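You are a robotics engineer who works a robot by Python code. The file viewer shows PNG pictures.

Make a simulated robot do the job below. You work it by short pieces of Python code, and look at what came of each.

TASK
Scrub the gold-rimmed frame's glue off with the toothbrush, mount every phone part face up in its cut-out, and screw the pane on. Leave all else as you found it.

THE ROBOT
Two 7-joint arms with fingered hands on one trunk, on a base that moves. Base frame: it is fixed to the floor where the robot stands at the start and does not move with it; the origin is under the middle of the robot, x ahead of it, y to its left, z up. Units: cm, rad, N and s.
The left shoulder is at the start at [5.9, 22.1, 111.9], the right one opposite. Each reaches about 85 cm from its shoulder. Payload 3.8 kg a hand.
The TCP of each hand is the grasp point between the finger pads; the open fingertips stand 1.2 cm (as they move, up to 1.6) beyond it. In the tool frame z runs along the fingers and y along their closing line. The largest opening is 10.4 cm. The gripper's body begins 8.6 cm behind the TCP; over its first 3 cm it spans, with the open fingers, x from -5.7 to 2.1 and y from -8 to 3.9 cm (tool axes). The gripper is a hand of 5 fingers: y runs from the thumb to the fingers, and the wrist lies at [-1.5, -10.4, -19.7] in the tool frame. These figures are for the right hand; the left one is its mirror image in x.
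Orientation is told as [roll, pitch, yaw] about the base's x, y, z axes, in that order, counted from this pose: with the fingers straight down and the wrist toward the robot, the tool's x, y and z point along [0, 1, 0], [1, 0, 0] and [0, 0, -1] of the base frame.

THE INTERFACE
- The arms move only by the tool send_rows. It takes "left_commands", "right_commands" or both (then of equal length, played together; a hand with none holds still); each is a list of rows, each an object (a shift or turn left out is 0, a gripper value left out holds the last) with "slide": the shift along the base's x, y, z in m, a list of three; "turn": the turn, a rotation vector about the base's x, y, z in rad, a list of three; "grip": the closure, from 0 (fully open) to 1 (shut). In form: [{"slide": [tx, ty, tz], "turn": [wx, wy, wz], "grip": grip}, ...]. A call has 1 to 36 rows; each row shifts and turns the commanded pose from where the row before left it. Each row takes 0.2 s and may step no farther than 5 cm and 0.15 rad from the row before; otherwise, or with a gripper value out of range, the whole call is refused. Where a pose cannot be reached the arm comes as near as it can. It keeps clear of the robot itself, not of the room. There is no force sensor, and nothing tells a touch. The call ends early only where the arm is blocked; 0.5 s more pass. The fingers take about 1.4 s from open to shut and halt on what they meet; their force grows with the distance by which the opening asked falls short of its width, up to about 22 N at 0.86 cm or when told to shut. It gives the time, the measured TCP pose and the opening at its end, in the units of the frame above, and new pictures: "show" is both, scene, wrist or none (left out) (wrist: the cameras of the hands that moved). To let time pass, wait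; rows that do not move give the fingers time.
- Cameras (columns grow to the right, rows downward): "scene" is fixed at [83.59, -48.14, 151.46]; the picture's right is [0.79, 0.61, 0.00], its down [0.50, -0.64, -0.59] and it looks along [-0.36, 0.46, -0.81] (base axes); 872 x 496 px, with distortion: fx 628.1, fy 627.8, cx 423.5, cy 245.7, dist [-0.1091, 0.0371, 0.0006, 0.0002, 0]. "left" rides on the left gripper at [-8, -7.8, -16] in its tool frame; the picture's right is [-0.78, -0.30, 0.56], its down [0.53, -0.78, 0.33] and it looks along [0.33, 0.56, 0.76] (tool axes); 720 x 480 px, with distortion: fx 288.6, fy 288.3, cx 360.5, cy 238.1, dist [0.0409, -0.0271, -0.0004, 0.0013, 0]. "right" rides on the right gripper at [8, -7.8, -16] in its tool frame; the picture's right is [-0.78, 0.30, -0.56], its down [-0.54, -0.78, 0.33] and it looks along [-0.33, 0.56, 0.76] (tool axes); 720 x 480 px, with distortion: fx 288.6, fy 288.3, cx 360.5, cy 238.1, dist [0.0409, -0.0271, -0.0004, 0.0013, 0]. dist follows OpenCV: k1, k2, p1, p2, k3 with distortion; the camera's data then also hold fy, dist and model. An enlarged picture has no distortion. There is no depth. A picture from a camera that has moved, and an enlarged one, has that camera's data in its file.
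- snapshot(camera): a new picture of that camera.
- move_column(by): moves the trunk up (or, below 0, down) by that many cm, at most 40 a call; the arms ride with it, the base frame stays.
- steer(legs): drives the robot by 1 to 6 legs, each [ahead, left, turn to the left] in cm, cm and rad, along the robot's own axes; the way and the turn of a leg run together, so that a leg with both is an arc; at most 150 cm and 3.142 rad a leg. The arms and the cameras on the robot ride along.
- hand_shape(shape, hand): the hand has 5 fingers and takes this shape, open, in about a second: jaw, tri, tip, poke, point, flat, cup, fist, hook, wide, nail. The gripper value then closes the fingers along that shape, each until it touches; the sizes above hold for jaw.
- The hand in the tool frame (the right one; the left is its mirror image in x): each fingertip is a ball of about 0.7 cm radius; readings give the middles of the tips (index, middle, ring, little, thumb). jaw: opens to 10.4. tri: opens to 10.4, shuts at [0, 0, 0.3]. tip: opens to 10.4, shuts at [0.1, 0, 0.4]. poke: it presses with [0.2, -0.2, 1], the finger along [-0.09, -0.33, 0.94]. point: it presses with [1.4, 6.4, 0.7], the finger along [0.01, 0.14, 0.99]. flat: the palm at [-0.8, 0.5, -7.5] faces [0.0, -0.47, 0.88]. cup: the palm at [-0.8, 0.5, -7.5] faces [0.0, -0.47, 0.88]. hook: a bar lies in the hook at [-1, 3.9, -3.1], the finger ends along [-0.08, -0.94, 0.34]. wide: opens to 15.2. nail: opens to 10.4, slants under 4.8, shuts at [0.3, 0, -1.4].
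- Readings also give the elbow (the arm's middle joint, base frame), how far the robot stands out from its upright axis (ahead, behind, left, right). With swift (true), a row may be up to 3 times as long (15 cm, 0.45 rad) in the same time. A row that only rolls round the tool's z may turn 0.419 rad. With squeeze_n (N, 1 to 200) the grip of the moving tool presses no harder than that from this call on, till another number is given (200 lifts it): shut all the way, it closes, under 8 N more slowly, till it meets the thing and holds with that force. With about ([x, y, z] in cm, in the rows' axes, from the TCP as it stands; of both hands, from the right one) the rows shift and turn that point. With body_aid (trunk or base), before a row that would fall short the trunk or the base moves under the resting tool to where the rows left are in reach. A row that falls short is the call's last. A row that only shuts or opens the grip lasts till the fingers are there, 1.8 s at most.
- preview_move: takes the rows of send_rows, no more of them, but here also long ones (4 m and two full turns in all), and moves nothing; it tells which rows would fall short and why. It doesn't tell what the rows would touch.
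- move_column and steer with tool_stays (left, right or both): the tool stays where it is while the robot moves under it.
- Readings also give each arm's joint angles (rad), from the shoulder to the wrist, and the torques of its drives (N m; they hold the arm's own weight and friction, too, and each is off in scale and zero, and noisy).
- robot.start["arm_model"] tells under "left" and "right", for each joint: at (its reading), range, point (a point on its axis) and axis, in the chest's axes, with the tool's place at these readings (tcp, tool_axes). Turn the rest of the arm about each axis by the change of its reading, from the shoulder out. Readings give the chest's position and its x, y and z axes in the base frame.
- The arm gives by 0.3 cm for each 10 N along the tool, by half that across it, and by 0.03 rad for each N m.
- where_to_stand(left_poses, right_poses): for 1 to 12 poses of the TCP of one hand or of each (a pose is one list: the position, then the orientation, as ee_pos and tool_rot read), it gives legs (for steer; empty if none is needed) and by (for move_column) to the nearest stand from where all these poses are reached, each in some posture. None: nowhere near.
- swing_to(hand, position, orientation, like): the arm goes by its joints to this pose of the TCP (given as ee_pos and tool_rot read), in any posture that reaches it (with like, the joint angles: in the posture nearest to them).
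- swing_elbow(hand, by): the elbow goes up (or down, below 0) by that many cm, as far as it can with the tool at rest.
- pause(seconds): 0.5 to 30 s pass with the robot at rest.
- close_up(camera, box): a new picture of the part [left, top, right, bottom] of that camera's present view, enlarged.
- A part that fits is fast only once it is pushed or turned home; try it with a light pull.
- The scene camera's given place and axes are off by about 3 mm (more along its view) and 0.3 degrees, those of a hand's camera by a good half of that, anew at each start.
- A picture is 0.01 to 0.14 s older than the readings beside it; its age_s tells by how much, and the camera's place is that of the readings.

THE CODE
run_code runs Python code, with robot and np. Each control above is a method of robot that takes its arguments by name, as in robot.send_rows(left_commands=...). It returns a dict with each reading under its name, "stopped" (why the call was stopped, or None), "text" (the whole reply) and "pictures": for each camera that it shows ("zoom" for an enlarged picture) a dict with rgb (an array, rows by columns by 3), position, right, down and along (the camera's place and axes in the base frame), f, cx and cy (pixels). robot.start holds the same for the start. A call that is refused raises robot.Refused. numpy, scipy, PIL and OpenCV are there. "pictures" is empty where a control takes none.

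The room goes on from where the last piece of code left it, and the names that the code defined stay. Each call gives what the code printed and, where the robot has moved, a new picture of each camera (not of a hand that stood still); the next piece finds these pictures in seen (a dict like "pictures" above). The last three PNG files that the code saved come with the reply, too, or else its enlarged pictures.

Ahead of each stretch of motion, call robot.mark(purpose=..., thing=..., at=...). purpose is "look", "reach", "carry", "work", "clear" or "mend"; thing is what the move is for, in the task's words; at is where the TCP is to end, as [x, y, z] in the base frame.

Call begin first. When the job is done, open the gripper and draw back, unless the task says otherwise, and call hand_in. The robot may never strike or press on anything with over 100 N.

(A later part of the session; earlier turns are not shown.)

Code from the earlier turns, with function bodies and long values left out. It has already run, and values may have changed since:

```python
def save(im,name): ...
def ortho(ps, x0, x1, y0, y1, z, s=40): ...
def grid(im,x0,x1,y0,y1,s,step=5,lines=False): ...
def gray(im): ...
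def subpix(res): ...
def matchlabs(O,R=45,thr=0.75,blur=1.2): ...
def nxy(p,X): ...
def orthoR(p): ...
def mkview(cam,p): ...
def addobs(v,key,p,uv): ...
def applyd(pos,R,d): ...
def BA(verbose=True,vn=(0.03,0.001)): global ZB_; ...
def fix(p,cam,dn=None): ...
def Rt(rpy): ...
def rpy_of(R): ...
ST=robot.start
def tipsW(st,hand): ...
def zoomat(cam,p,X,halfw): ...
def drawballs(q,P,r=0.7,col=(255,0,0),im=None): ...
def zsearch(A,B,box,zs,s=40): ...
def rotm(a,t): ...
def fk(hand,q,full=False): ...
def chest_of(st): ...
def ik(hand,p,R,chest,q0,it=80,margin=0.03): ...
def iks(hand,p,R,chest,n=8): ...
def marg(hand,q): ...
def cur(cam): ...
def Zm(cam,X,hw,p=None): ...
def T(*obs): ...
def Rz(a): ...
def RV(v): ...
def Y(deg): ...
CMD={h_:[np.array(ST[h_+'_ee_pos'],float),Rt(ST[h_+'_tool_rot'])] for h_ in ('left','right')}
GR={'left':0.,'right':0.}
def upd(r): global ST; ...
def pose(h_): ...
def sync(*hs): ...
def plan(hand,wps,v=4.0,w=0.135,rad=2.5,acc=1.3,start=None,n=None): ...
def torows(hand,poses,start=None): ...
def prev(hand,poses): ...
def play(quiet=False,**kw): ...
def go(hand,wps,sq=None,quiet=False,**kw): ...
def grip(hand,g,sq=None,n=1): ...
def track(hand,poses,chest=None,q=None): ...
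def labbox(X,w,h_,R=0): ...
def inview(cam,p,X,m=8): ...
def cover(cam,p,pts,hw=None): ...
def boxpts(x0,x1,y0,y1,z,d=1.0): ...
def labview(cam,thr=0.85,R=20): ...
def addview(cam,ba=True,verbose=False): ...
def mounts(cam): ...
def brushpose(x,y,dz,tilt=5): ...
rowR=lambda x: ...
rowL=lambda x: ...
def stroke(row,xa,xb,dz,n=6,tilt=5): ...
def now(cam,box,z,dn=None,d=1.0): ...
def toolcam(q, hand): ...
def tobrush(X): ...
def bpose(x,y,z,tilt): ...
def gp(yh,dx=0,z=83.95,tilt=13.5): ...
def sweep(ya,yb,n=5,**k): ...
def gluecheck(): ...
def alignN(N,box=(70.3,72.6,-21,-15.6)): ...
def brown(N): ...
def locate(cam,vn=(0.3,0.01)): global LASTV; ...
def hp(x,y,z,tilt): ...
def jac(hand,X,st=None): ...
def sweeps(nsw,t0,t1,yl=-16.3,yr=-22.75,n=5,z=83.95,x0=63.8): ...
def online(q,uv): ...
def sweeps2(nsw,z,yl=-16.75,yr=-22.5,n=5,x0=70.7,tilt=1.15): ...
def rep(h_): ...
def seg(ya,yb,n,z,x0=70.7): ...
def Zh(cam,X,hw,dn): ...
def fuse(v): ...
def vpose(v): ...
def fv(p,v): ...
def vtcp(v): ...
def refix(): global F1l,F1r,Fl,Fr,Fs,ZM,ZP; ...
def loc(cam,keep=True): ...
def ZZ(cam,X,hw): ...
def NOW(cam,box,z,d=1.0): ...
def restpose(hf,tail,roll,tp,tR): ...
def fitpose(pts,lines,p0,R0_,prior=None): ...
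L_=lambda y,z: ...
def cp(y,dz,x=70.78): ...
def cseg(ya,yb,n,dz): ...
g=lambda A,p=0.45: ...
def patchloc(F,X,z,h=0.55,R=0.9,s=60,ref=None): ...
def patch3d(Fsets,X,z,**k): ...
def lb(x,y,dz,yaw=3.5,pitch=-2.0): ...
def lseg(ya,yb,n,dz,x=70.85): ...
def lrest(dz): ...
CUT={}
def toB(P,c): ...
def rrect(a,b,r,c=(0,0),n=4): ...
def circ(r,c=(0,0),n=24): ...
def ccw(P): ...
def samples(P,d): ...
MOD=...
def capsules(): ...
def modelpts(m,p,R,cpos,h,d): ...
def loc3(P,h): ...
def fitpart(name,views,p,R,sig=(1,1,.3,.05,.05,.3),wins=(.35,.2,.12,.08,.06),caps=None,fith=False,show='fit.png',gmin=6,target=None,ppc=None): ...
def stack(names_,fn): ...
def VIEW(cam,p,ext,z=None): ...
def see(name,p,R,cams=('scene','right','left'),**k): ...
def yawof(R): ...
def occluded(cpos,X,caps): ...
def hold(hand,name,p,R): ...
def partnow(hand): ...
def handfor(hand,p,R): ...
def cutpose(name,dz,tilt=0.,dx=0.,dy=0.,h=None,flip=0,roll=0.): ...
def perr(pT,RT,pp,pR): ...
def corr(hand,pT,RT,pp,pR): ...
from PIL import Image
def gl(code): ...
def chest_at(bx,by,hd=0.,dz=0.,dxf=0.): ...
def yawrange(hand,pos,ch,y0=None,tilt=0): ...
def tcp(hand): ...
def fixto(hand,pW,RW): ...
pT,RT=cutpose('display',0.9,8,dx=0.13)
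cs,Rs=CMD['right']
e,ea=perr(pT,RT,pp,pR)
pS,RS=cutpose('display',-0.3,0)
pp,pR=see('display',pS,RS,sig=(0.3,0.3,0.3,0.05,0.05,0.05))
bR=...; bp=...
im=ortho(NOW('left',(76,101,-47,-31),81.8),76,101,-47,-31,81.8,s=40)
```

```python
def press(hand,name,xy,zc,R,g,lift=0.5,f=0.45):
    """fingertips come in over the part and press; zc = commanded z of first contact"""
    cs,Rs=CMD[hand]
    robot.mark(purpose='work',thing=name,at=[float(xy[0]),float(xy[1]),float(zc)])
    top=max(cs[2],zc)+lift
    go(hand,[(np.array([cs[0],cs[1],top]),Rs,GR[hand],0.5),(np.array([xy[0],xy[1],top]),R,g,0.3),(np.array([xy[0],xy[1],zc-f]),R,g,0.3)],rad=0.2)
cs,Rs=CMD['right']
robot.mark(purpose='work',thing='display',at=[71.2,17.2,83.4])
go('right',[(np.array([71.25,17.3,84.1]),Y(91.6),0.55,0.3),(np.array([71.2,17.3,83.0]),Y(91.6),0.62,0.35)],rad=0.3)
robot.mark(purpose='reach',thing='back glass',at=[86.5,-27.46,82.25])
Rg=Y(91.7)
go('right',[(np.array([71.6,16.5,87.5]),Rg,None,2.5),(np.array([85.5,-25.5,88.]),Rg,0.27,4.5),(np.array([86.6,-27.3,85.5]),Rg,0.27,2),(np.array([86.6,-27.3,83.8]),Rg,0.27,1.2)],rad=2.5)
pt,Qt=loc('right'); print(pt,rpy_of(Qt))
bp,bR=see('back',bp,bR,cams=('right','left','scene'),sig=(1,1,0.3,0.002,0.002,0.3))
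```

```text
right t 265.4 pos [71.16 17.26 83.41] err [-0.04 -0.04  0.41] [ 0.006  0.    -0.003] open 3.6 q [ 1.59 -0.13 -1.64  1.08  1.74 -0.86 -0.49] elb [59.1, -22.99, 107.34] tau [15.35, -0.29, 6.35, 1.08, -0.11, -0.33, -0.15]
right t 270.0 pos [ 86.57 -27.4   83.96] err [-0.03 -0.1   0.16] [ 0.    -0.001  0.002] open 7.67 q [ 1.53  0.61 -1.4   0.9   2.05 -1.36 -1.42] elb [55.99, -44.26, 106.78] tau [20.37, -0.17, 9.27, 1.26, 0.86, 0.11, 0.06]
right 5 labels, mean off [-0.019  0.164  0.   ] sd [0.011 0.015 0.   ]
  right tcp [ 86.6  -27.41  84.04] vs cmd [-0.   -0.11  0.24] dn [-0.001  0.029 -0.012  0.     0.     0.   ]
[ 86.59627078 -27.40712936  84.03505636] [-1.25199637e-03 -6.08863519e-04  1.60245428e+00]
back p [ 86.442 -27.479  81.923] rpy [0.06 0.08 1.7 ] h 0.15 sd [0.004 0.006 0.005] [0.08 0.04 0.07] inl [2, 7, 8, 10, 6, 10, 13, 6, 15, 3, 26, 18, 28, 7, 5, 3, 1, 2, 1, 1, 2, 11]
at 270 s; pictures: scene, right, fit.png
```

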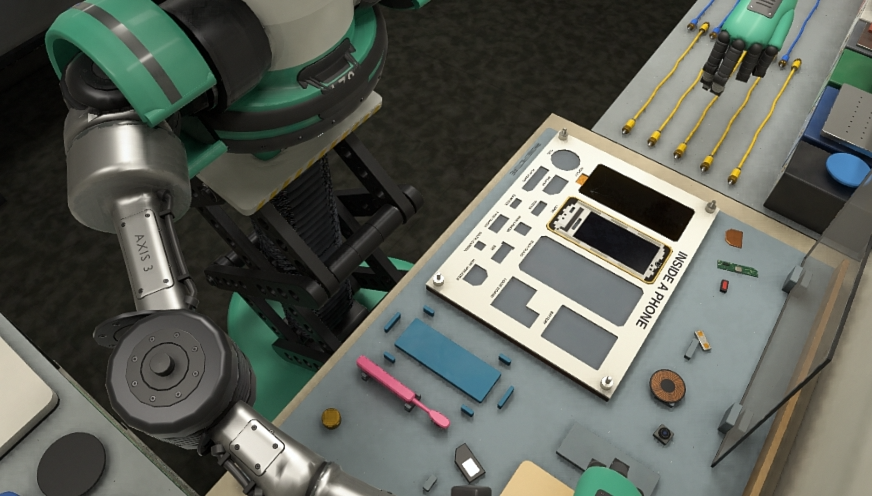

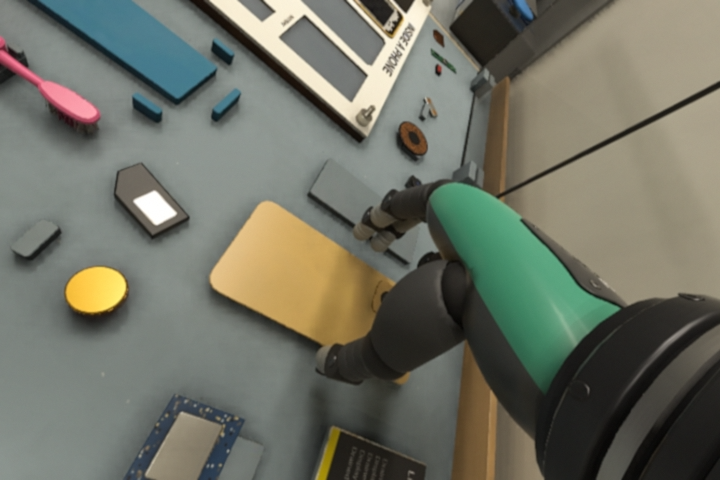

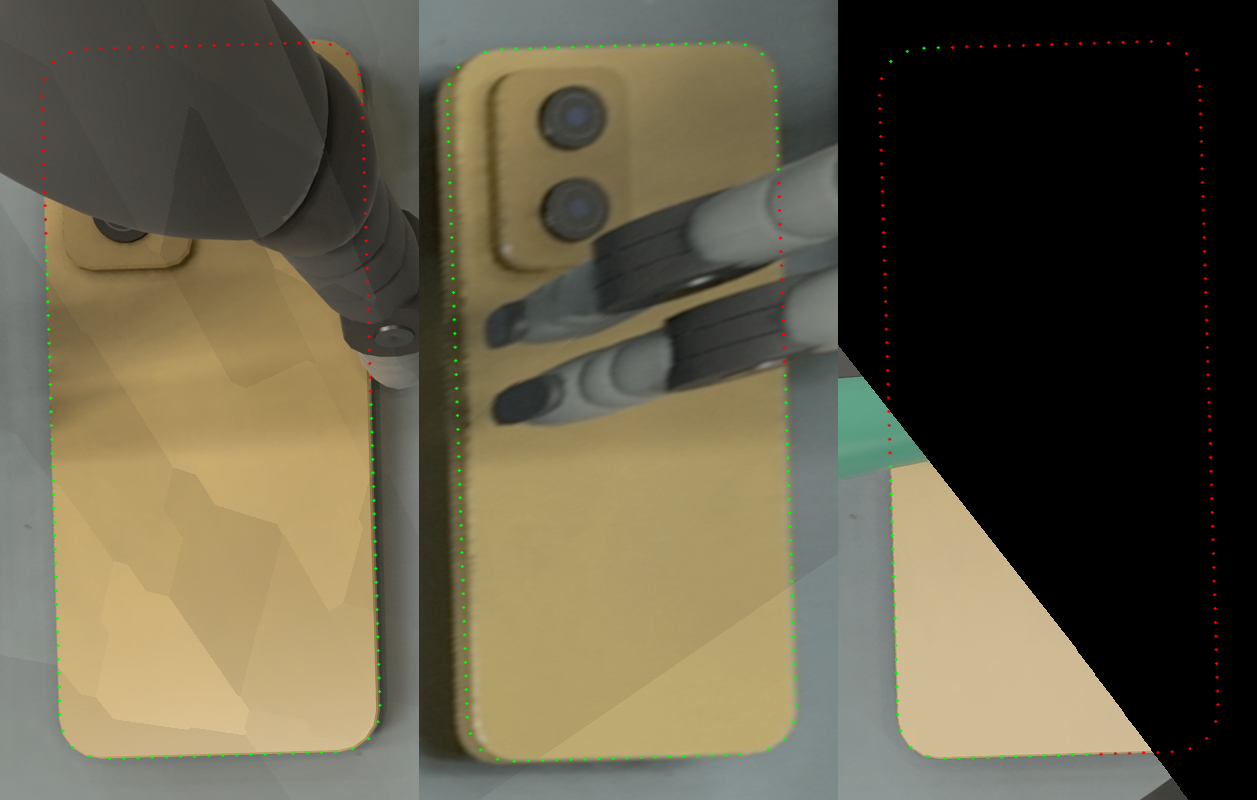

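```python
MOD['back']['h']=0.25; MOD['back']['H']=0.25
bp,bR=see('back',bp,bR,cams=('right','left','scene'),sig=(1,1,0.3,0.002,0.002,0.3),show=None)
c_,R_=fixto('right',np.array([86.6,bp[1]+0.05,82.2]),Y(90+np.degrees(yawof(bR))))
go('right',[(c_,R_,0.27,0.7)])
grip('right',1.0,sq=10)
loc('right')
p2,R2=see('back',bp,bR,cams=('right','left','scene'),sig=(1,1,0.3,0.02,0.02,0.3),show=None)
hold('right','back',p2,R2)
robot.mark(purpose='carry',thing='back glass',at=[71.5,0.2,84.3])
go('right',[(CMD['right'][0]+[0,0,1.2],CMD['right'][1],None,0.6)])
loc('right')
pn,Rn=partnow('right')
pp,pR=see('back',pn,Rn,cams=('right','left'),sig=(0.3,0.3,0.3,0.05,0.05,0.05))
e,ea=perr(pn,Rn,pp,pR)
```

```text
back p [ 86.448 -27.472  81.926] rpy [0.01 0.07 1.63] h 0.25 sd [0.004 0.004 0.003] [0.04 0.03 0.06] inl [2, 7, 8, 10, 6, 10, 13, 6, 15, 3, 22, 42, 50, 7, 5, 3, 1, 2, 1, 1, 2, 11]
right t 271.1 pos [ 86.41 -27.41  82.19] err [-0.19 -0.09  0.23] [ 0.006 -0.002 -0.004] open 7.66 q [ 1.49  0.61 -1.4   0.89  2.04 -1.33 -1.43] elb [56.21, -44.05, 105.94] tau [18.15, 0.07, 8.15, 1.5, 0.55, 0.27, -0.08]
right t 272.2 pos [ 86.38 -27.44  82.34] err [-0.22 -0.12  0.38] [ 0.007 -0.003 -0.001] open 6.88 q [ 1.49  0.61 -1.39  0.89  2.04 -1.33 -1.44] elb [56.21, -44.05, 105.94] tau [18.65, 1.17, 7.58, 1.4, 0.17, -0.01, 0.01]
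tips [[0.88, 4.04, 0.44], [-0.81, 4.06, 0.39], [-2.47, -0.65, -5.52], [-3.61, -0.8, -6.25], [0.01, -4.28, 0.34]]
right 4 labels, mean off [-0.134  0.063  0.   ] sd [0.    0.006 0.   ]
  right tcp [ 86.47 -27.37  82.21] vs cmd [-0.14 -0.06  0.25] dn [ 0.037  0.083  0.039 -0.001  0.     0.   ]
back p [ 86.464 -27.36   81.911] rpy [0.07 0.08 1.81] h 0.25 sd [0.005 0.005 0.003] [0.05 0.04 0.07] inl [2, 6, 9, 11, 6, 2, 9, 13, 3, 6, 1, 11, 35, 42, 7, 5, 5, 1, 2, 1, 1, 2, 10]
right t 273.3 pos [ 86.58 -27.42  83.18] err [-0.02 -0.1   0.02] [ 0.003 -0.003 -0.002] open 6.43 q [ 1.52  0.61 -1.42  0.9   2.06 -1.34 -1.42] elb [56.18, -44.16, 106.73] tau [20.36, -0.17, 9.29, 1.42, 0.87, 0.08, -0.02]
right 5 labels, mean off [-0.107  0.204  0.   ] sd [0.015 0.016 0.   ]
  right tcp [ 86.55 -27.44  83.26] vs cmd [-0.06 -0.12  0.09] dn [ 0.014  0.042 -0.004 -0.     0.     0.   ]
back p [ 86.531 -27.453  82.984] rpy [-0.43 -0.33  1.17] h 0.25 sd [0.005 0.006 0.003] [0.05 0.04 0.07] inl [1, 7, 8, 10, 7, 11, 13, 1, 4, 1, 13, 32, 43]
  to go [ 0.014  0.029 -0.025] [0.26 0.42 0.6 ]
at 273 s; pictures: scene, right, fit.png
```

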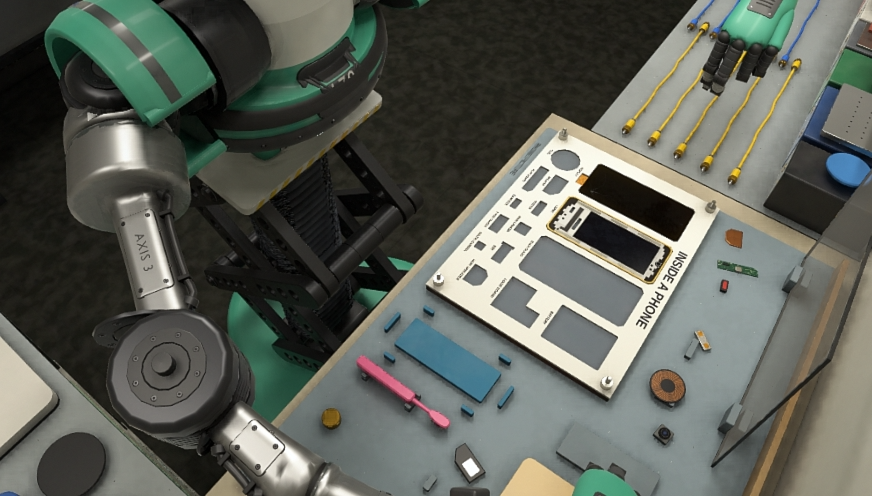

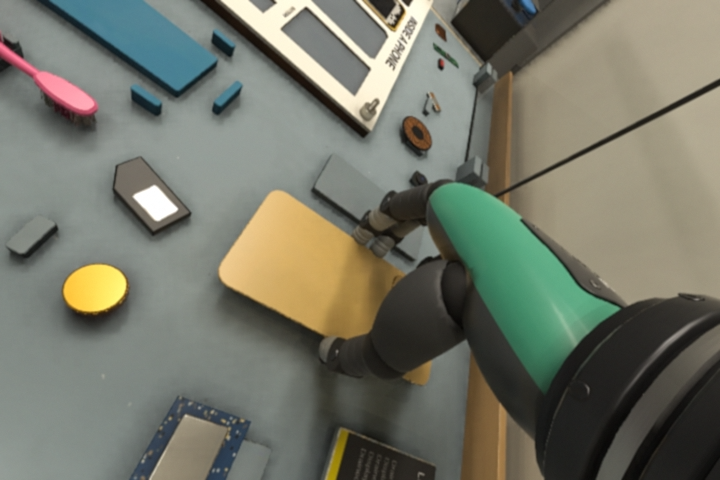

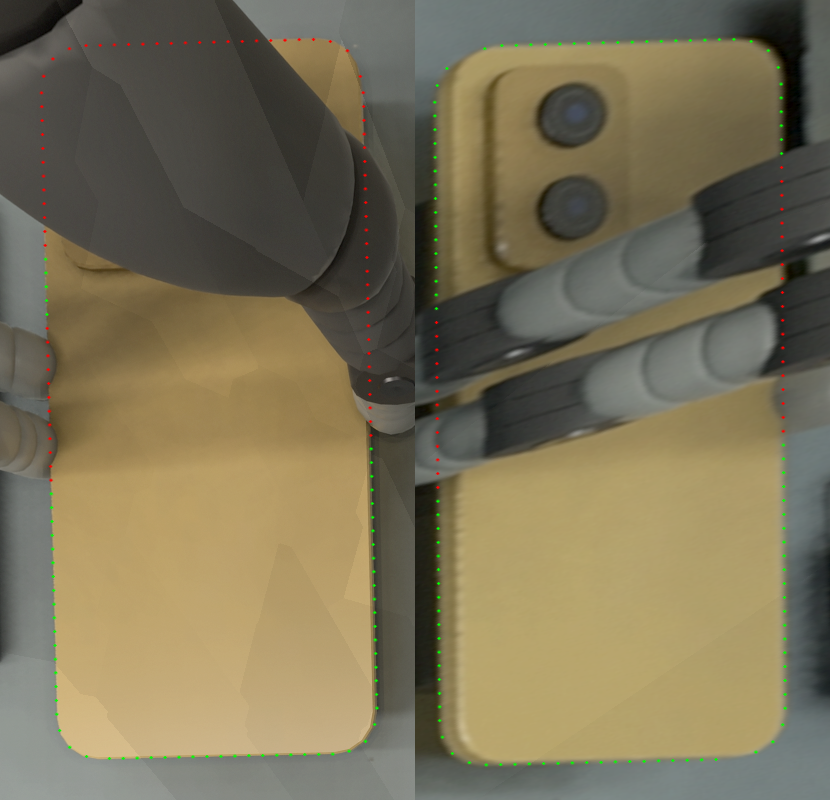

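```python
def meas(name,hand='right',pT=None,RT=None,cams=('scene','right','left'),sig=(0.3,0.3,0.3,0.05,0.05,0.05),**k):
    loc(hand)
    pn,Rn=partnow(hand)
    a,b=see(name,pn,Rn,cams=cams,sig=sig,**k)
    print(' in hand:',end=''); perr(pn,Rn,a,b)
    if pT is not None: print(' target:',end=''); perr(pT,RT,a,b)
    return a,b
hold('right','back',pp,pR)
pT,RT=cutpose('back',1.45,8,dx=-0.2)
c_,R_=corr('right',pT,RT,pp,pR)
cs,Rs=CMD['right']
wps=[(cs+[-0.5,0.5,4.2],Rs,None,2.0),(np.array([c_[0]+1,c_[1]-3,87.4]),R_,None,3.5),(c_+[0,0,1.2],R_,None,2.0),(c_,R_,None,0.8)]
robot.mark(purpose='carry',thing='back glass',at=[float(x) for x in c_])
go('right',wps)
pp,pR=meas('back','right',pT,RT)
```

```text
right t 276.7 pos [71.42  0.32 84.2 ] err [0.   0.01 0.03] [ 0.002  0.003 -0.003] open 6.42 q [ 1.56  0.39 -1.57  1.48  1.89 -1.   -0.61] elb [58.69, -37.79, 106.95] tau [18.17, -0.94, 11.74, 1.74, 0.55, 0.86, 0.0]
right 15 labels, mean off [ 0.108 -0.004  0.   ] sd [0.013 0.022 0.   ]
  right tcp [71.48  0.27 84.21] vs cmd [ 0.06 -0.04  0.03] dn [-0.012 -0.009 -0.042 -0.001 -0.     0.   ]
back p [71.438  0.254 83.956] rpy [0.07 8.26 1.78] h 0.25 sd [0.003 0.004 0.004] [0.07 0.04 0.05] inl [27, 6, 8, 11, 8, 2, 4, 3, 13, 5, 1, 3, 1, 18, 12, 21, 9, 38]
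 in hand:  to go [-0.017  0.003 -0.02 ] [-0.1  -0.   -0.13]
 target:  to go [-0.137 -0.077  0.041] [-0.06 -0.26 -0.15]
at 277 s; pictures: scene, right, fit.png
```

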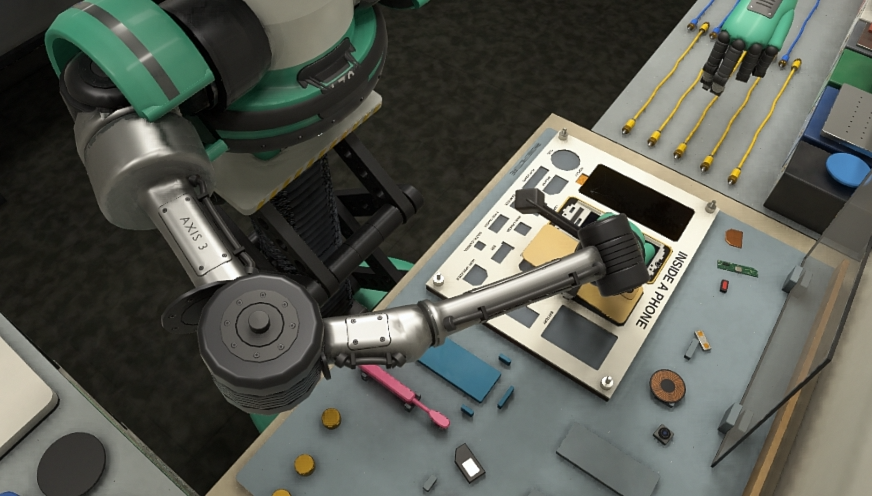

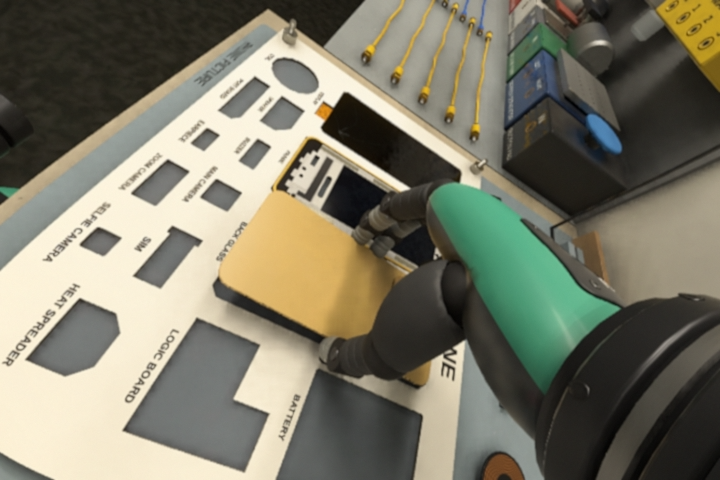

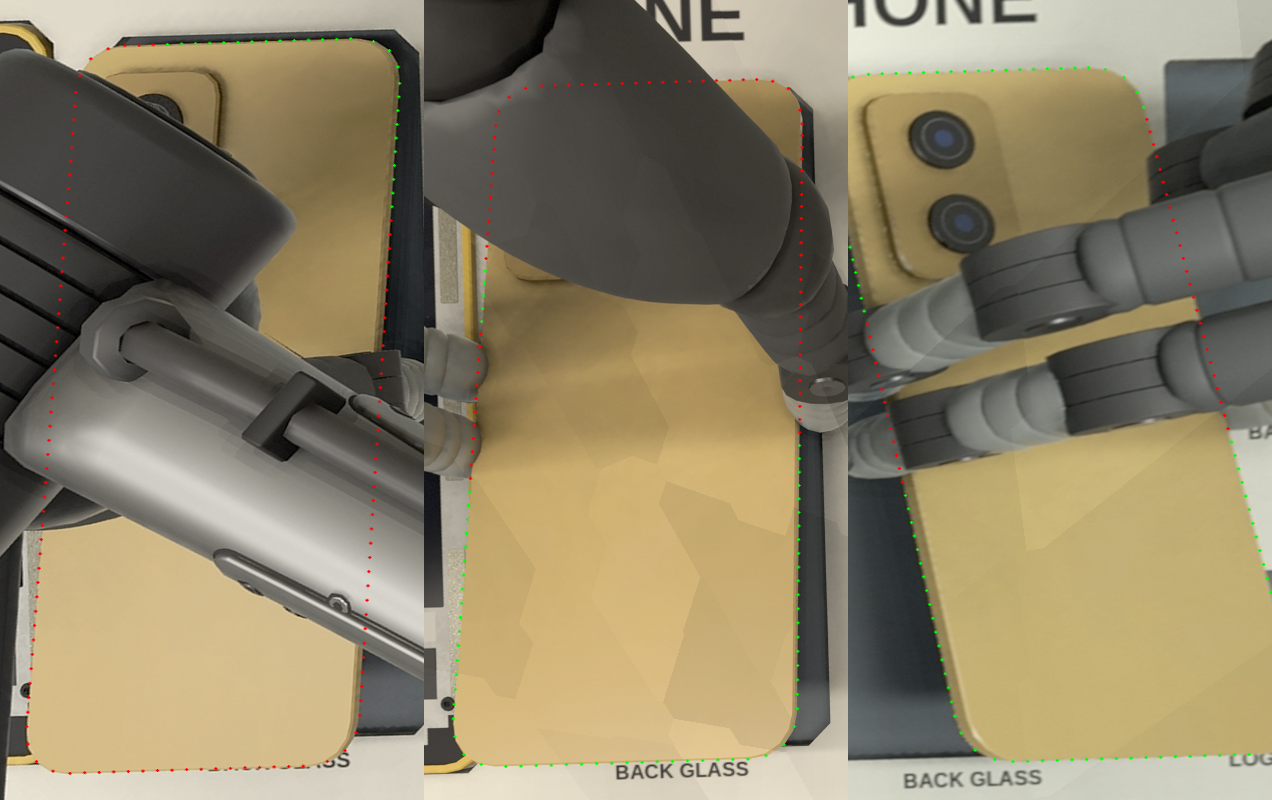

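```python
hold('right','back',pp,pR)
p1,R1=cutpose('back',0.92,8.1,dx=-0.05,dy=0.02)
pT,RT=cutpose('back',0.9,8.1,dx=0.11,dy=0.02)
c1,Ra=corr('right',p1,R1,pp,pR); c_,R_=corr('right',pT,RT,pp,pR)
robot.mark(purpose='carry',thing='back glass',at=[float(x) for x in c_])
go('right',[(c1,R_,None,0.25),(c_,R_,None,0.12)],rad=0.05)
pp,pR=meas('back','right',pT,RT)
```

```text
right t 277.8 pos [71.67  0.21 83.75] err [ 0.08 -0.05  0.08] [0.003 0.005 0.001] open 6.42 q [ 1.55  0.39 -1.57  1.47  1.89 -1.   -0.63] elb [58.83, -37.94, 106.24] tau [18.17, -1.14, 11.86, 1.59, 0.64, 0.71, 0.0]
right 14 labels, mean off [-0.003  0.023  0.   ] sd [0.028 0.053 0.   ]
  right tcp [71.64  0.25 83.81] vs cmd [ 0.05 -0.01  0.14] dn [ 0.031 -0.009 -0.074 -0.     0.     0.   ]
back p [71.608  0.229 83.554] rpy [0.09 8.24 1.81] h 0.25 sd [0.003 0.004 0.004] [0.07 0.04 0.04] inl [1, 25, 5, 8, 12, 8, 2, 3, 4, 10, 5, 4, 1, 20, 16, 16, 8, 36]
 in hand:  to go [-0.006 -0.001  0.004] [-0.01  0.01 -0.01]
 target:  to go [ 0.004 -0.027 -0.106] [-0.08 -0.14 -0.18]
at 278 s; pictures: scene, right, fit.png
```

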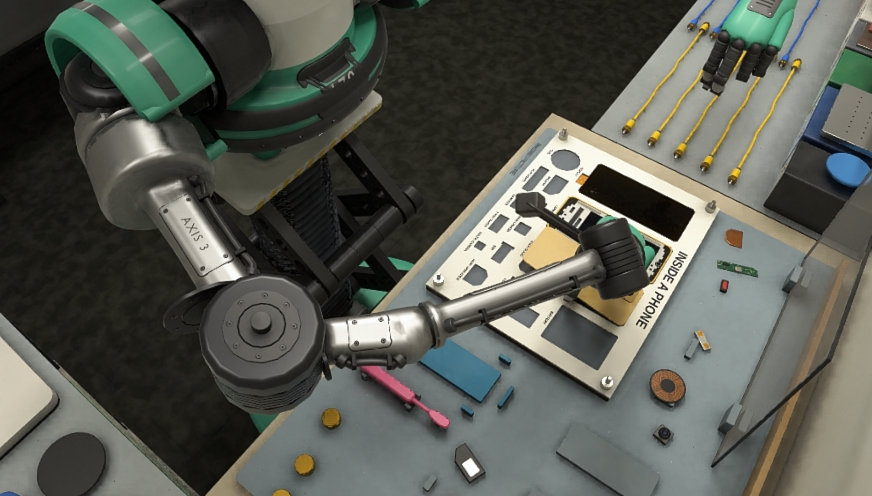

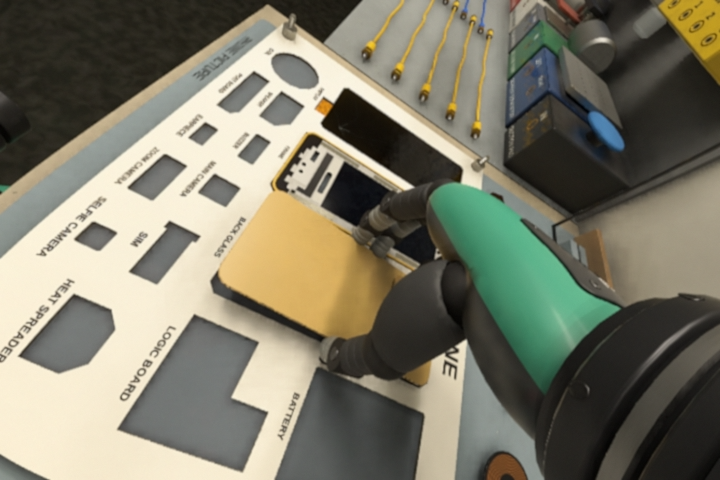

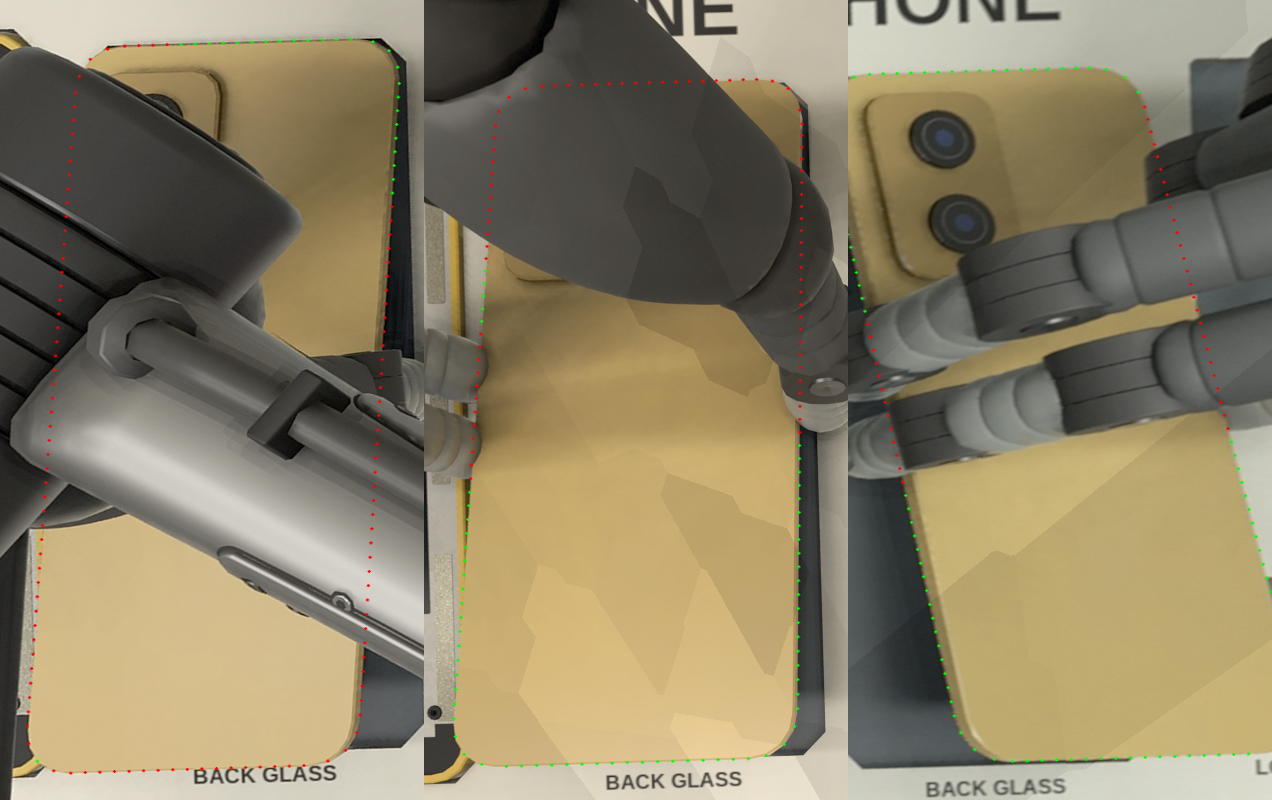

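```python
cs,Rs=CMD['right']
go('right',[(cs+[0,-0.02,-0.12],Rs,None,0.15)])
robot.mark(purpose='clear',thing='back glass',at=[float(x) for x in CMD['right'][0]])
grip('right',0.3,sq=200)
loc('right')
pS,RS=cutpose('back',-0.3,0)
pp,pR=see('back',pS,RS,sig=(0.3,0.3,0.3,0.05,0.05,0.05))
e,ea=perr(pS,RS,pp,pR)
```

```text
right t 278.3 pos [71.52  0.11 83.65] err [-0.07 -0.13  0.1 ] [ 0.003  0.003 -0.   ] open 6.42 q [ 1.55  0.39 -1.57  1.47  1.89 -1.   -0.63] elb [58.79, -37.99, 106.48] tau [17.99, -1.07, 11.78, 1.82, 0.62, 0.85, -0.02]
right t 279.6 pos [71.52  0.11 83.66] err [-0.07 -0.13  0.11] [ 0.003  0.003 -0.   ] open 7.26 q [ 1.55  0.39 -1.57  1.47  1.89 -1.   -0.63] elb [58.79, -37.99, 106.48] tau [18.1, -0.78, 11.6, 1.81, 0.63, 0.73, 0.03]
tips [[0.88, 4.29, 0.39], [-0.93, 4.26, 0.39], [-2.52, -0.67, -5.9], [-3.76, -0.73, -6.59], [-0.16, -4.45, 0.19]]
right 14 labels, mean off [ 0.069 -0.059  0.   ] sd [0.013 0.009 0.   ]
  right tcp [71.59  0.2  83.67] vs cmd [-0.   -0.04  0.12] dn [ 0.04  -0.067  0.028 -0.    -0.    -0.   ]
back p [71.419  0.146 82.397] rpy [ 0.92 -0.02  1.6 ] h 0.25 sd [0.004 0.004 0.004] [0.07 0.06 0.05] inl [0, 2, 2, 6, 6, 8, 10, 2, 5, 14, 7, 14, 2, 14, 14, 21, 10, 1, 27]
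  to go [ 0.05   0.03  -0.147] [-0.92 -0.01  0.01]
at 280 s; pictures: scene, right, fit.png
```

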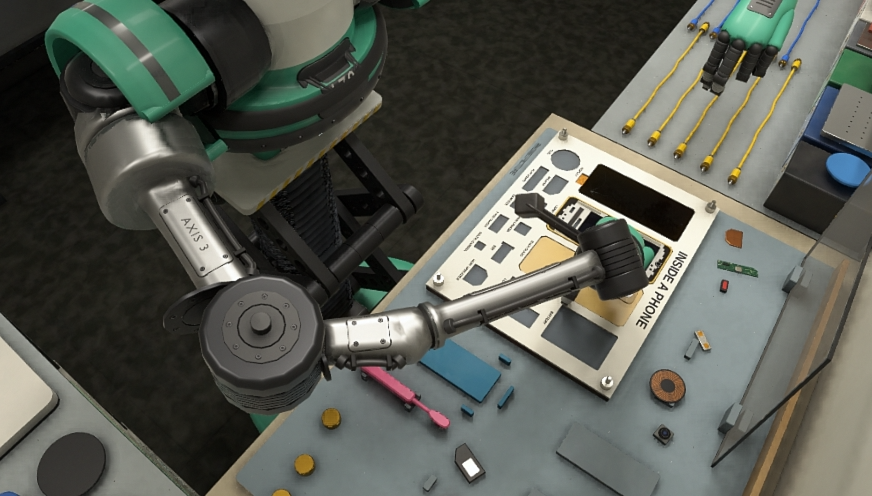

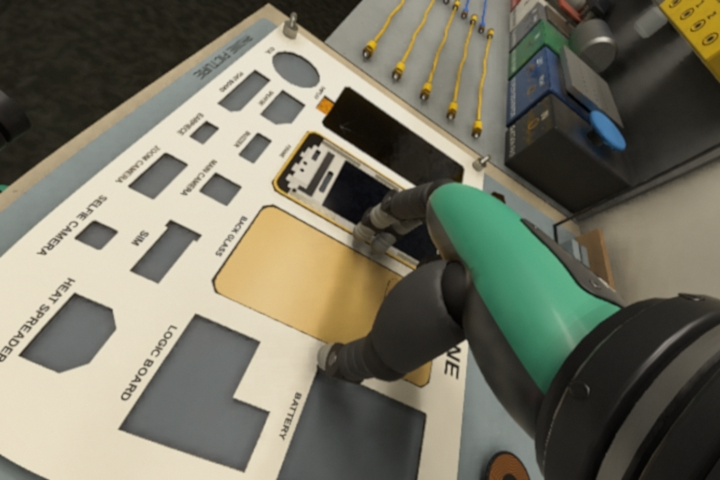

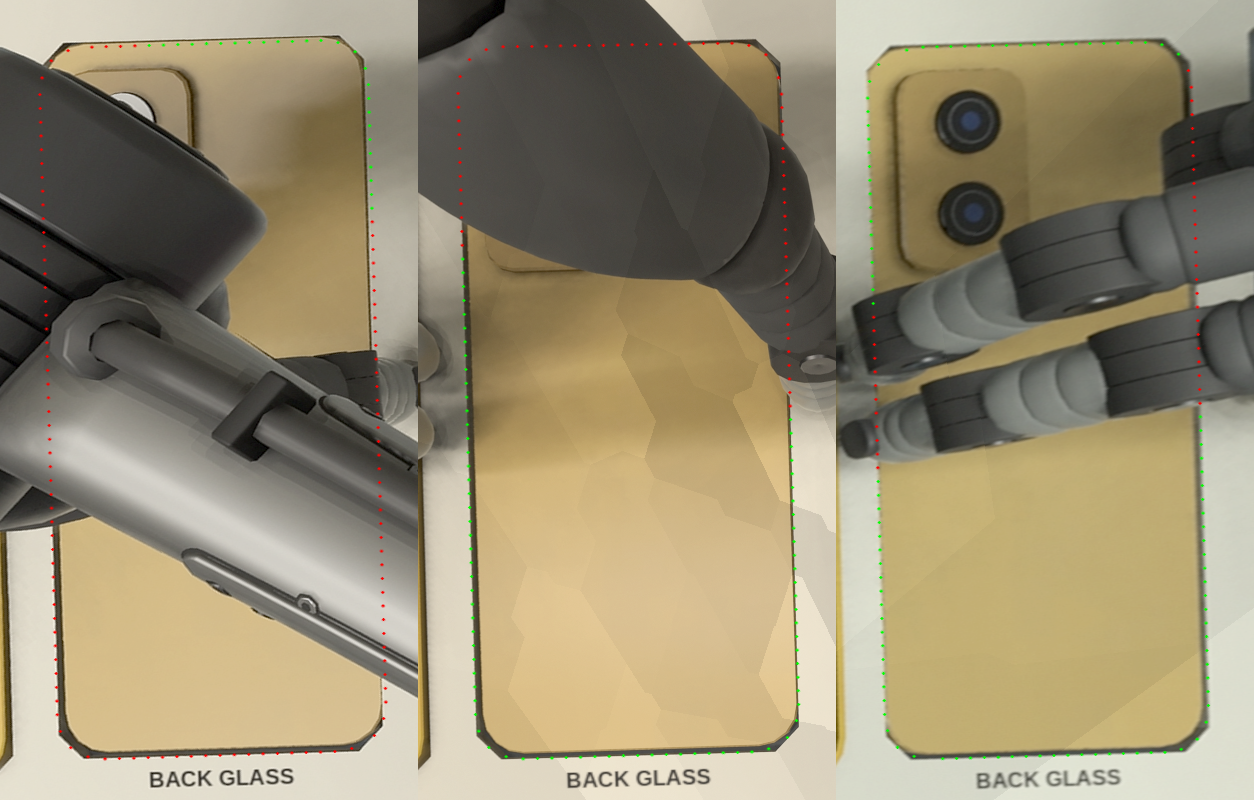

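```python
robot.mark(purpose='work',thing='back glass',at=[71.2,0.2,83.4])
go('right',[(np.array([71.3,0.2,84.1]),Y(91.6),0.55,0.3),(np.array([71.2,0.2,82.95]),Y(91.6),0.62,0.35)],rad=0.3)
robot.mark(purpose='reach',thing='logic board',at=[82.7,-38.8,82.25])
Rg=Y(91.6)
go('right',[(np.array([71.6,-0.6,87.5]),Rg,None,2.5),(np.array([82.,-36.5,88.]),Rg,0.4,4.5),(np.array([82.7,-38.7,86.]),Rg,0.4,2),(np.array([82.7,-38.7,84.3]),Rg,0.4,1.2)],rad=2.5)
try:
    pt,Qt=loc('right'); print(pt,rpy_of(Qt))
except Exception as ex: print('loc failed',repr(ex))
im=ortho(NOW('right',(78,90,-44,-33),81.8),78,90,-44,-33,81.8,s=50); im2=ortho(NOW('left',(78,90,-44,-33),81.8),78,90,-44,-33,81.8,s=50)
save(np.hstack([grid(im,78,90,-44,-33,50,step=1),grid(im2,78,90,-44,-33,50,step=1)]),'a.png')
```

```text
right t 281.5 pos [7.129e+01 5.000e-02 8.338e+01] err [ 0.09 -0.15  0.43] [-0.     0.003  0.001] open 4.05 q [ 1.57  0.44 -1.61  1.62  1.73 -0.88 -0.54] elb [58.51, -39.43, 106.83] tau [14.63, -0.84, 7.6, 1.24, 0.14, 0.06, -0.06]
right t 285.1 pos [ 82.66 -38.89  84.5 ] err [-0.04 -0.19  0.2 ] [0.001 0.004 0.003] open 6.24 q [ 1.52  0.87 -1.41  0.98  2.11 -1.45 -1.56] elb [51.57, -50.07, 107.81] tau [18.28, 1.04, 9.83, 1.57, 0.79, 0.13, 0.05]
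right 5 labels, mean off [-0.015  0.041  0.   ] sd [0.009 0.031 0.   ]
  right tcp [ 82.74 -38.86  84.45] vs cmd [ 0.04 -0.16  0.15] dn [ 0.023  0.023 -0.001 -0.001  0.     0.001]
[ 82.73893569 -38.86240904  84.44878144] [ 0.00343892 -0.00173103  1.6008104 ]
at 285 s; pictures: scene, right, a.png
```

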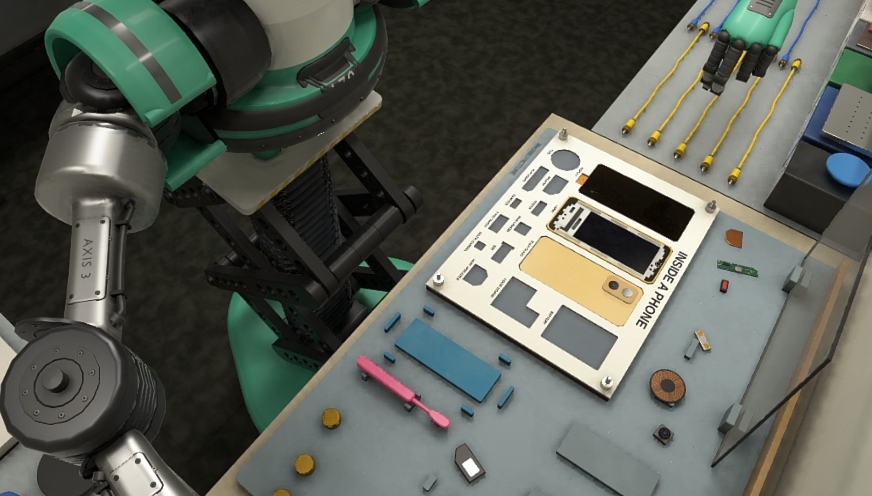

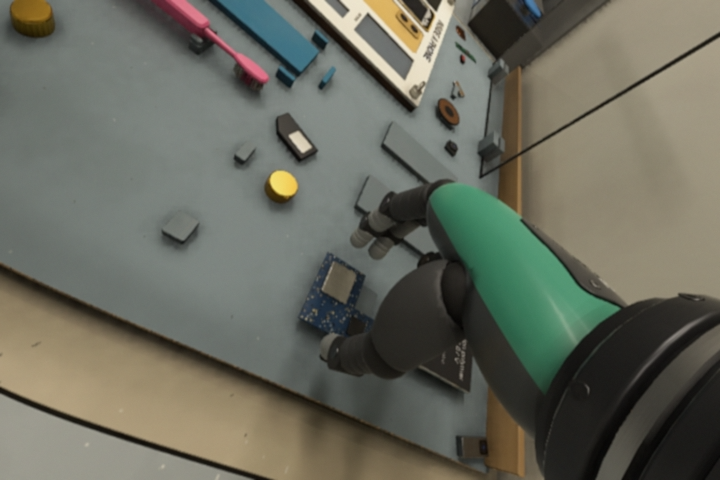

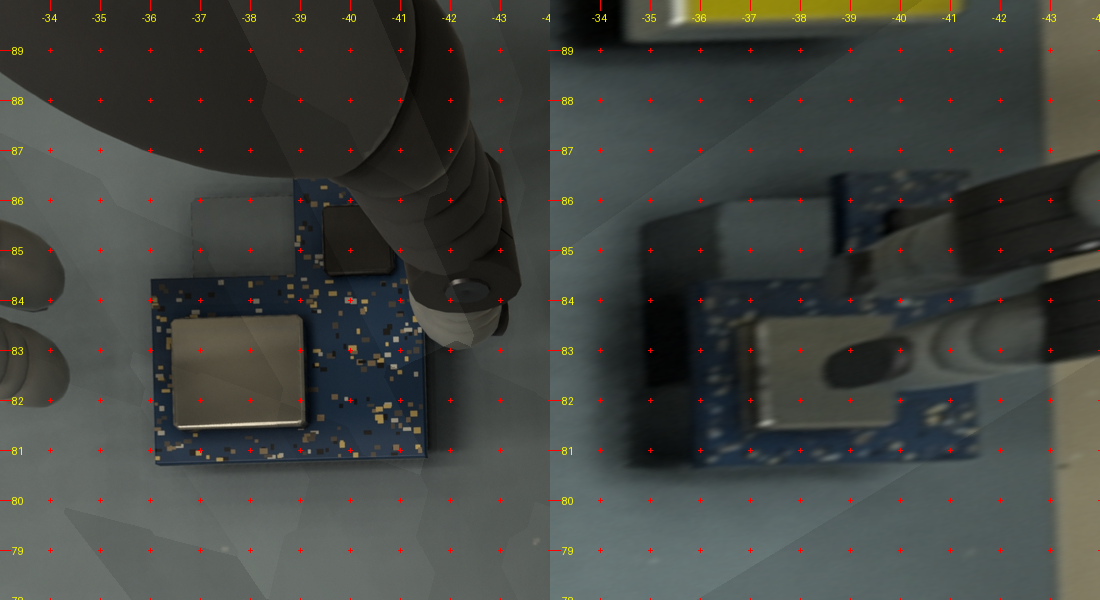

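```python
MOD['logic']['h']=0.14; MOD['logic']['H']=0.14
lp,lR=see('logic',np.array([83.68,-38.77,81.8]),Rz(np.radians(1.4)),cams=('right','left'),sig=(0.5,0.5,0.1,0.002,0.002,0.1),show='a.png')
Rg=RV([np.radians(1.0),0,0])@Y(90+np.degrees(yawof(lR)))
c_,R_=fixto('right',np.array([82.8,lp[1]+0.02,82.22]),Rg)
go('right',[(c_,R_,0.4,0.8)])
grip('right',1.0,sq=8)
loc('right')
p2,R2=see('logic',lp,lR,cams=('right','left'),sig=(1,1,0.3,0.02,0.02,0.3),show=None)
hold('right','logic',p2,R2)
robot.mark(purpose='carry',thing='logic board',at=[66.2,-7.7,84.3])
go('right',[(CMD['right'][0]+[0,0,1.2],CMD['right'][1],None,0.6)])
pp,pR=meas('logic',cams=('right','left'))
```

```text
logic p [ 83.692 -38.735  81.819] rpy [0.04 0.1  1.61] h 0.14 sd [0.004 0.004 0.005] [0.09 0.09 0.1 ] inl [14, 28, 19, 23, 18, 8, 32, 48]
right t 286.2 pos [ 82.8  -38.59  82.18] err [ 0.04 -0.04  0.11] [ 0.003 -0.003 -0.006] open 6.25 q [ 1.47  0.86 -1.4   0.96  2.12 -1.41 -1.6 ] elb [52.13, -49.95, 106.8] tau [16.62, 0.98, 8.68, 1.52, 0.71, 0.17, 0.02]
right t 287.7 pos [ 82.78 -38.62  82.17] err [ 0.02 -0.07  0.1 ] [ 0.001 -0.001 -0.004] open 4.84 q [ 1.47  0.86 -1.4   0.96  2.12 -1.41 -1.59] elb [51.81, -50.21, 106.41] tau [16.88, 0.61, 8.77, 1.39, 0.89, -0.02, -0.02]
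tips [[0.86, 2.9, 0.33], [-0.84, 2.87, 0.25], [-2.53, -0.7, -6.0], [-3.63, -0.84, -6.5], [-0.01, -3.62, 0.25]]
right 4 labels, mean off [ 0.004 -0.076  0.   ] sd [0.002 0.006 0.   ]
  right tcp [ 82.81 -38.64  82.18] vs cmd [ 0.05 -0.08  0.11] dn [ 0.013  0.001 -0.005  0.     0.     0.   ]
logic p [ 83.704 -38.987  81.82 ] rpy [ 0.69 -0.01  0.28] h 0.14 sd [0.007 0.011 0.01 ] [0.26 0.14 0.19] inl [8, 11, 10, 9, 3, 17, 0, 36, 24]
right t 288.8 pos [ 82.83 -38.71  83.31] err [ 0.07 -0.16  0.04] [ 0.001 -0.001 -0.004] open 2.82 q [ 1.51  0.87 -1.44  0.98  2.14 -1.41 -1.58] elb [51.86, -50.11, 107.46] tau [17.52, 0.45, 9.64, 1.08, 0.86, -0.03, 0.02]
right 5 labels, mean off [-0.083 -0.136  0.   ] sd [0.012 0.028 0.   ]
  right tcp [ 82.78 -38.7   83.33] vs cmd [ 0.02 -0.15  0.06] dn [ 0.021  0.003 -0.019  0.     0.     0.   ]
logic p [ 83.671 -39.087  83.007] rpy [ 3.7  -0.38 -0.81] h 0.14 sd [0.007 0.02  0.017] [0.3  0.18 0.2 ] inl [16, 16, 7, 4, 14, 4]
 in hand:  to go [ 0.009  0.036 -0.034] [-2.97  0.4   1.06]
at 289 s; pictures: scene, right, a.png, fit.png
```

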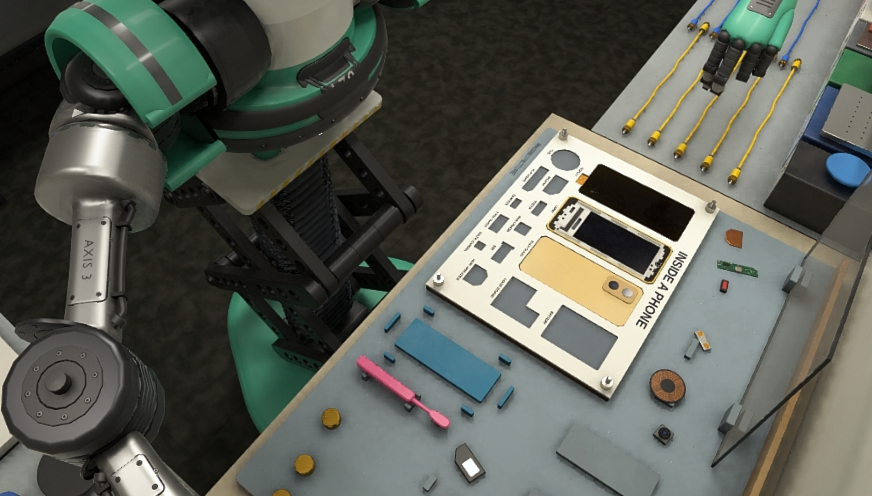

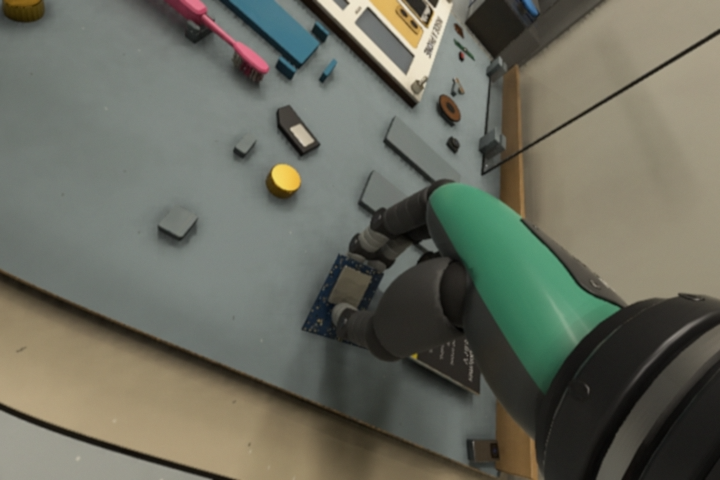

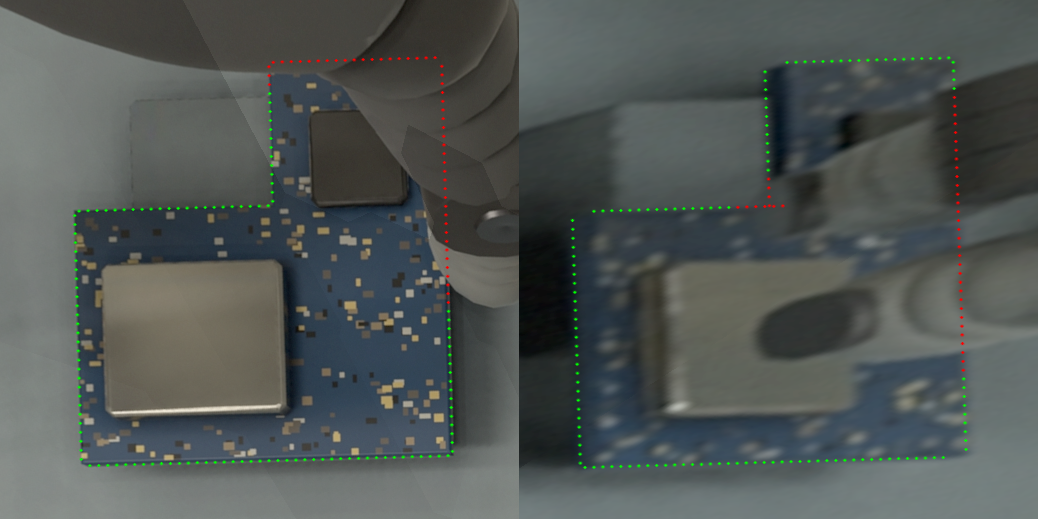

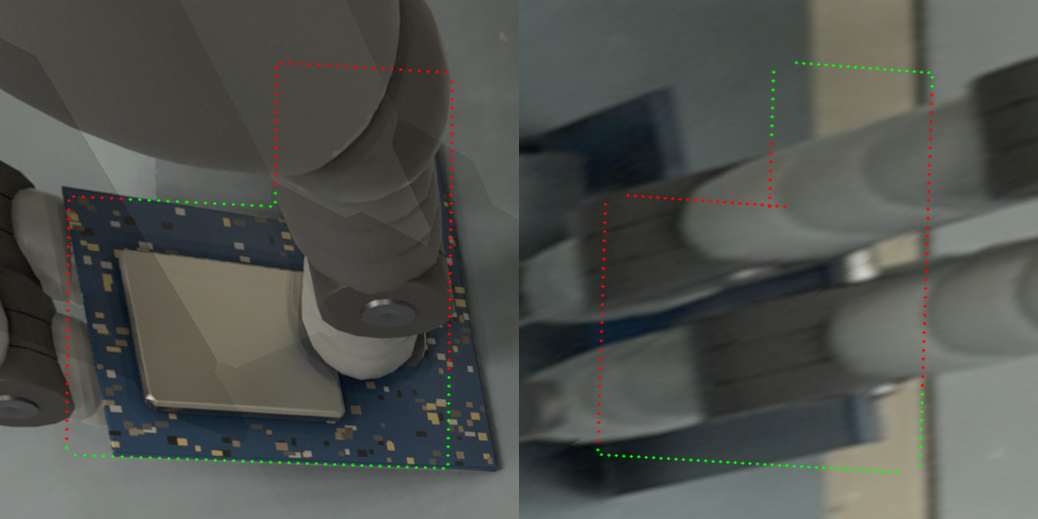

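```python
LOGIC_IM=im.copy()
r=robot.close_up(camera='right',box=[280,220,430,360]); Image.fromarray(r['pictures']['zoom']['rgb']).save('a.png')
q=ZZ('left',np.array([83.5,-38.5,82.5]),6)
Image.fromarray((q[0] if isinstance(q,list) else q)['rgb']).save('b.png')
print(ST['right_fingertips'])
best=None
for roll in (15,22,30):
    Rr=RV([np.radians(roll),0,0])@Rz(np.radians(0))
    try: a,b=see('logic',np.array([83.6,-39.3,82.4]),Rr,cams=('right','left'),sig=(0.5,0.5,0.5,0.2,0.1,0.1),wins=(0.6,0.35,0.2,0.12,0.08,0.06),show='fit%d.png'%roll if roll==22 else None)
    except Exception as ex: print(ex)
```

```text
[[0.88, 1.98, 0.41], [-0.95, 1.96, 0.4], [-2.53, -0.8, -5.76], [-3.69, -0.8, -6.31], [0.02, -2.33, 0.31]]
logic p [ 84.059 -39.181  82.004] rpy [15.89 -4.53  2.15] h 0.14 sd [0.006 0.014 0.01 ] [0.26 0.17 0.18] inl [5, 16, 17, 11, 0, 7, 42, 13]
logic p [ 83.881 -39.325  82.371] rpy [20.94 -1.82  4.71] h 0.14 sd [0.005 0.013 0.007] [0.2  0.13 0.15] inl [5, 16, 19, 8, 3, 6, 36, 23]
logic p [ 83.717 -39.282  82.621] rpy [34.75  0.36 11.39] h 0.14 sd [0.003 0.006 0.006] [0.22 0.14 0.11] inl [8, 16, 21, 14, 21, 14, 46, 29]
at 289 s; pictures: a.png, b.png, fit22.png
```

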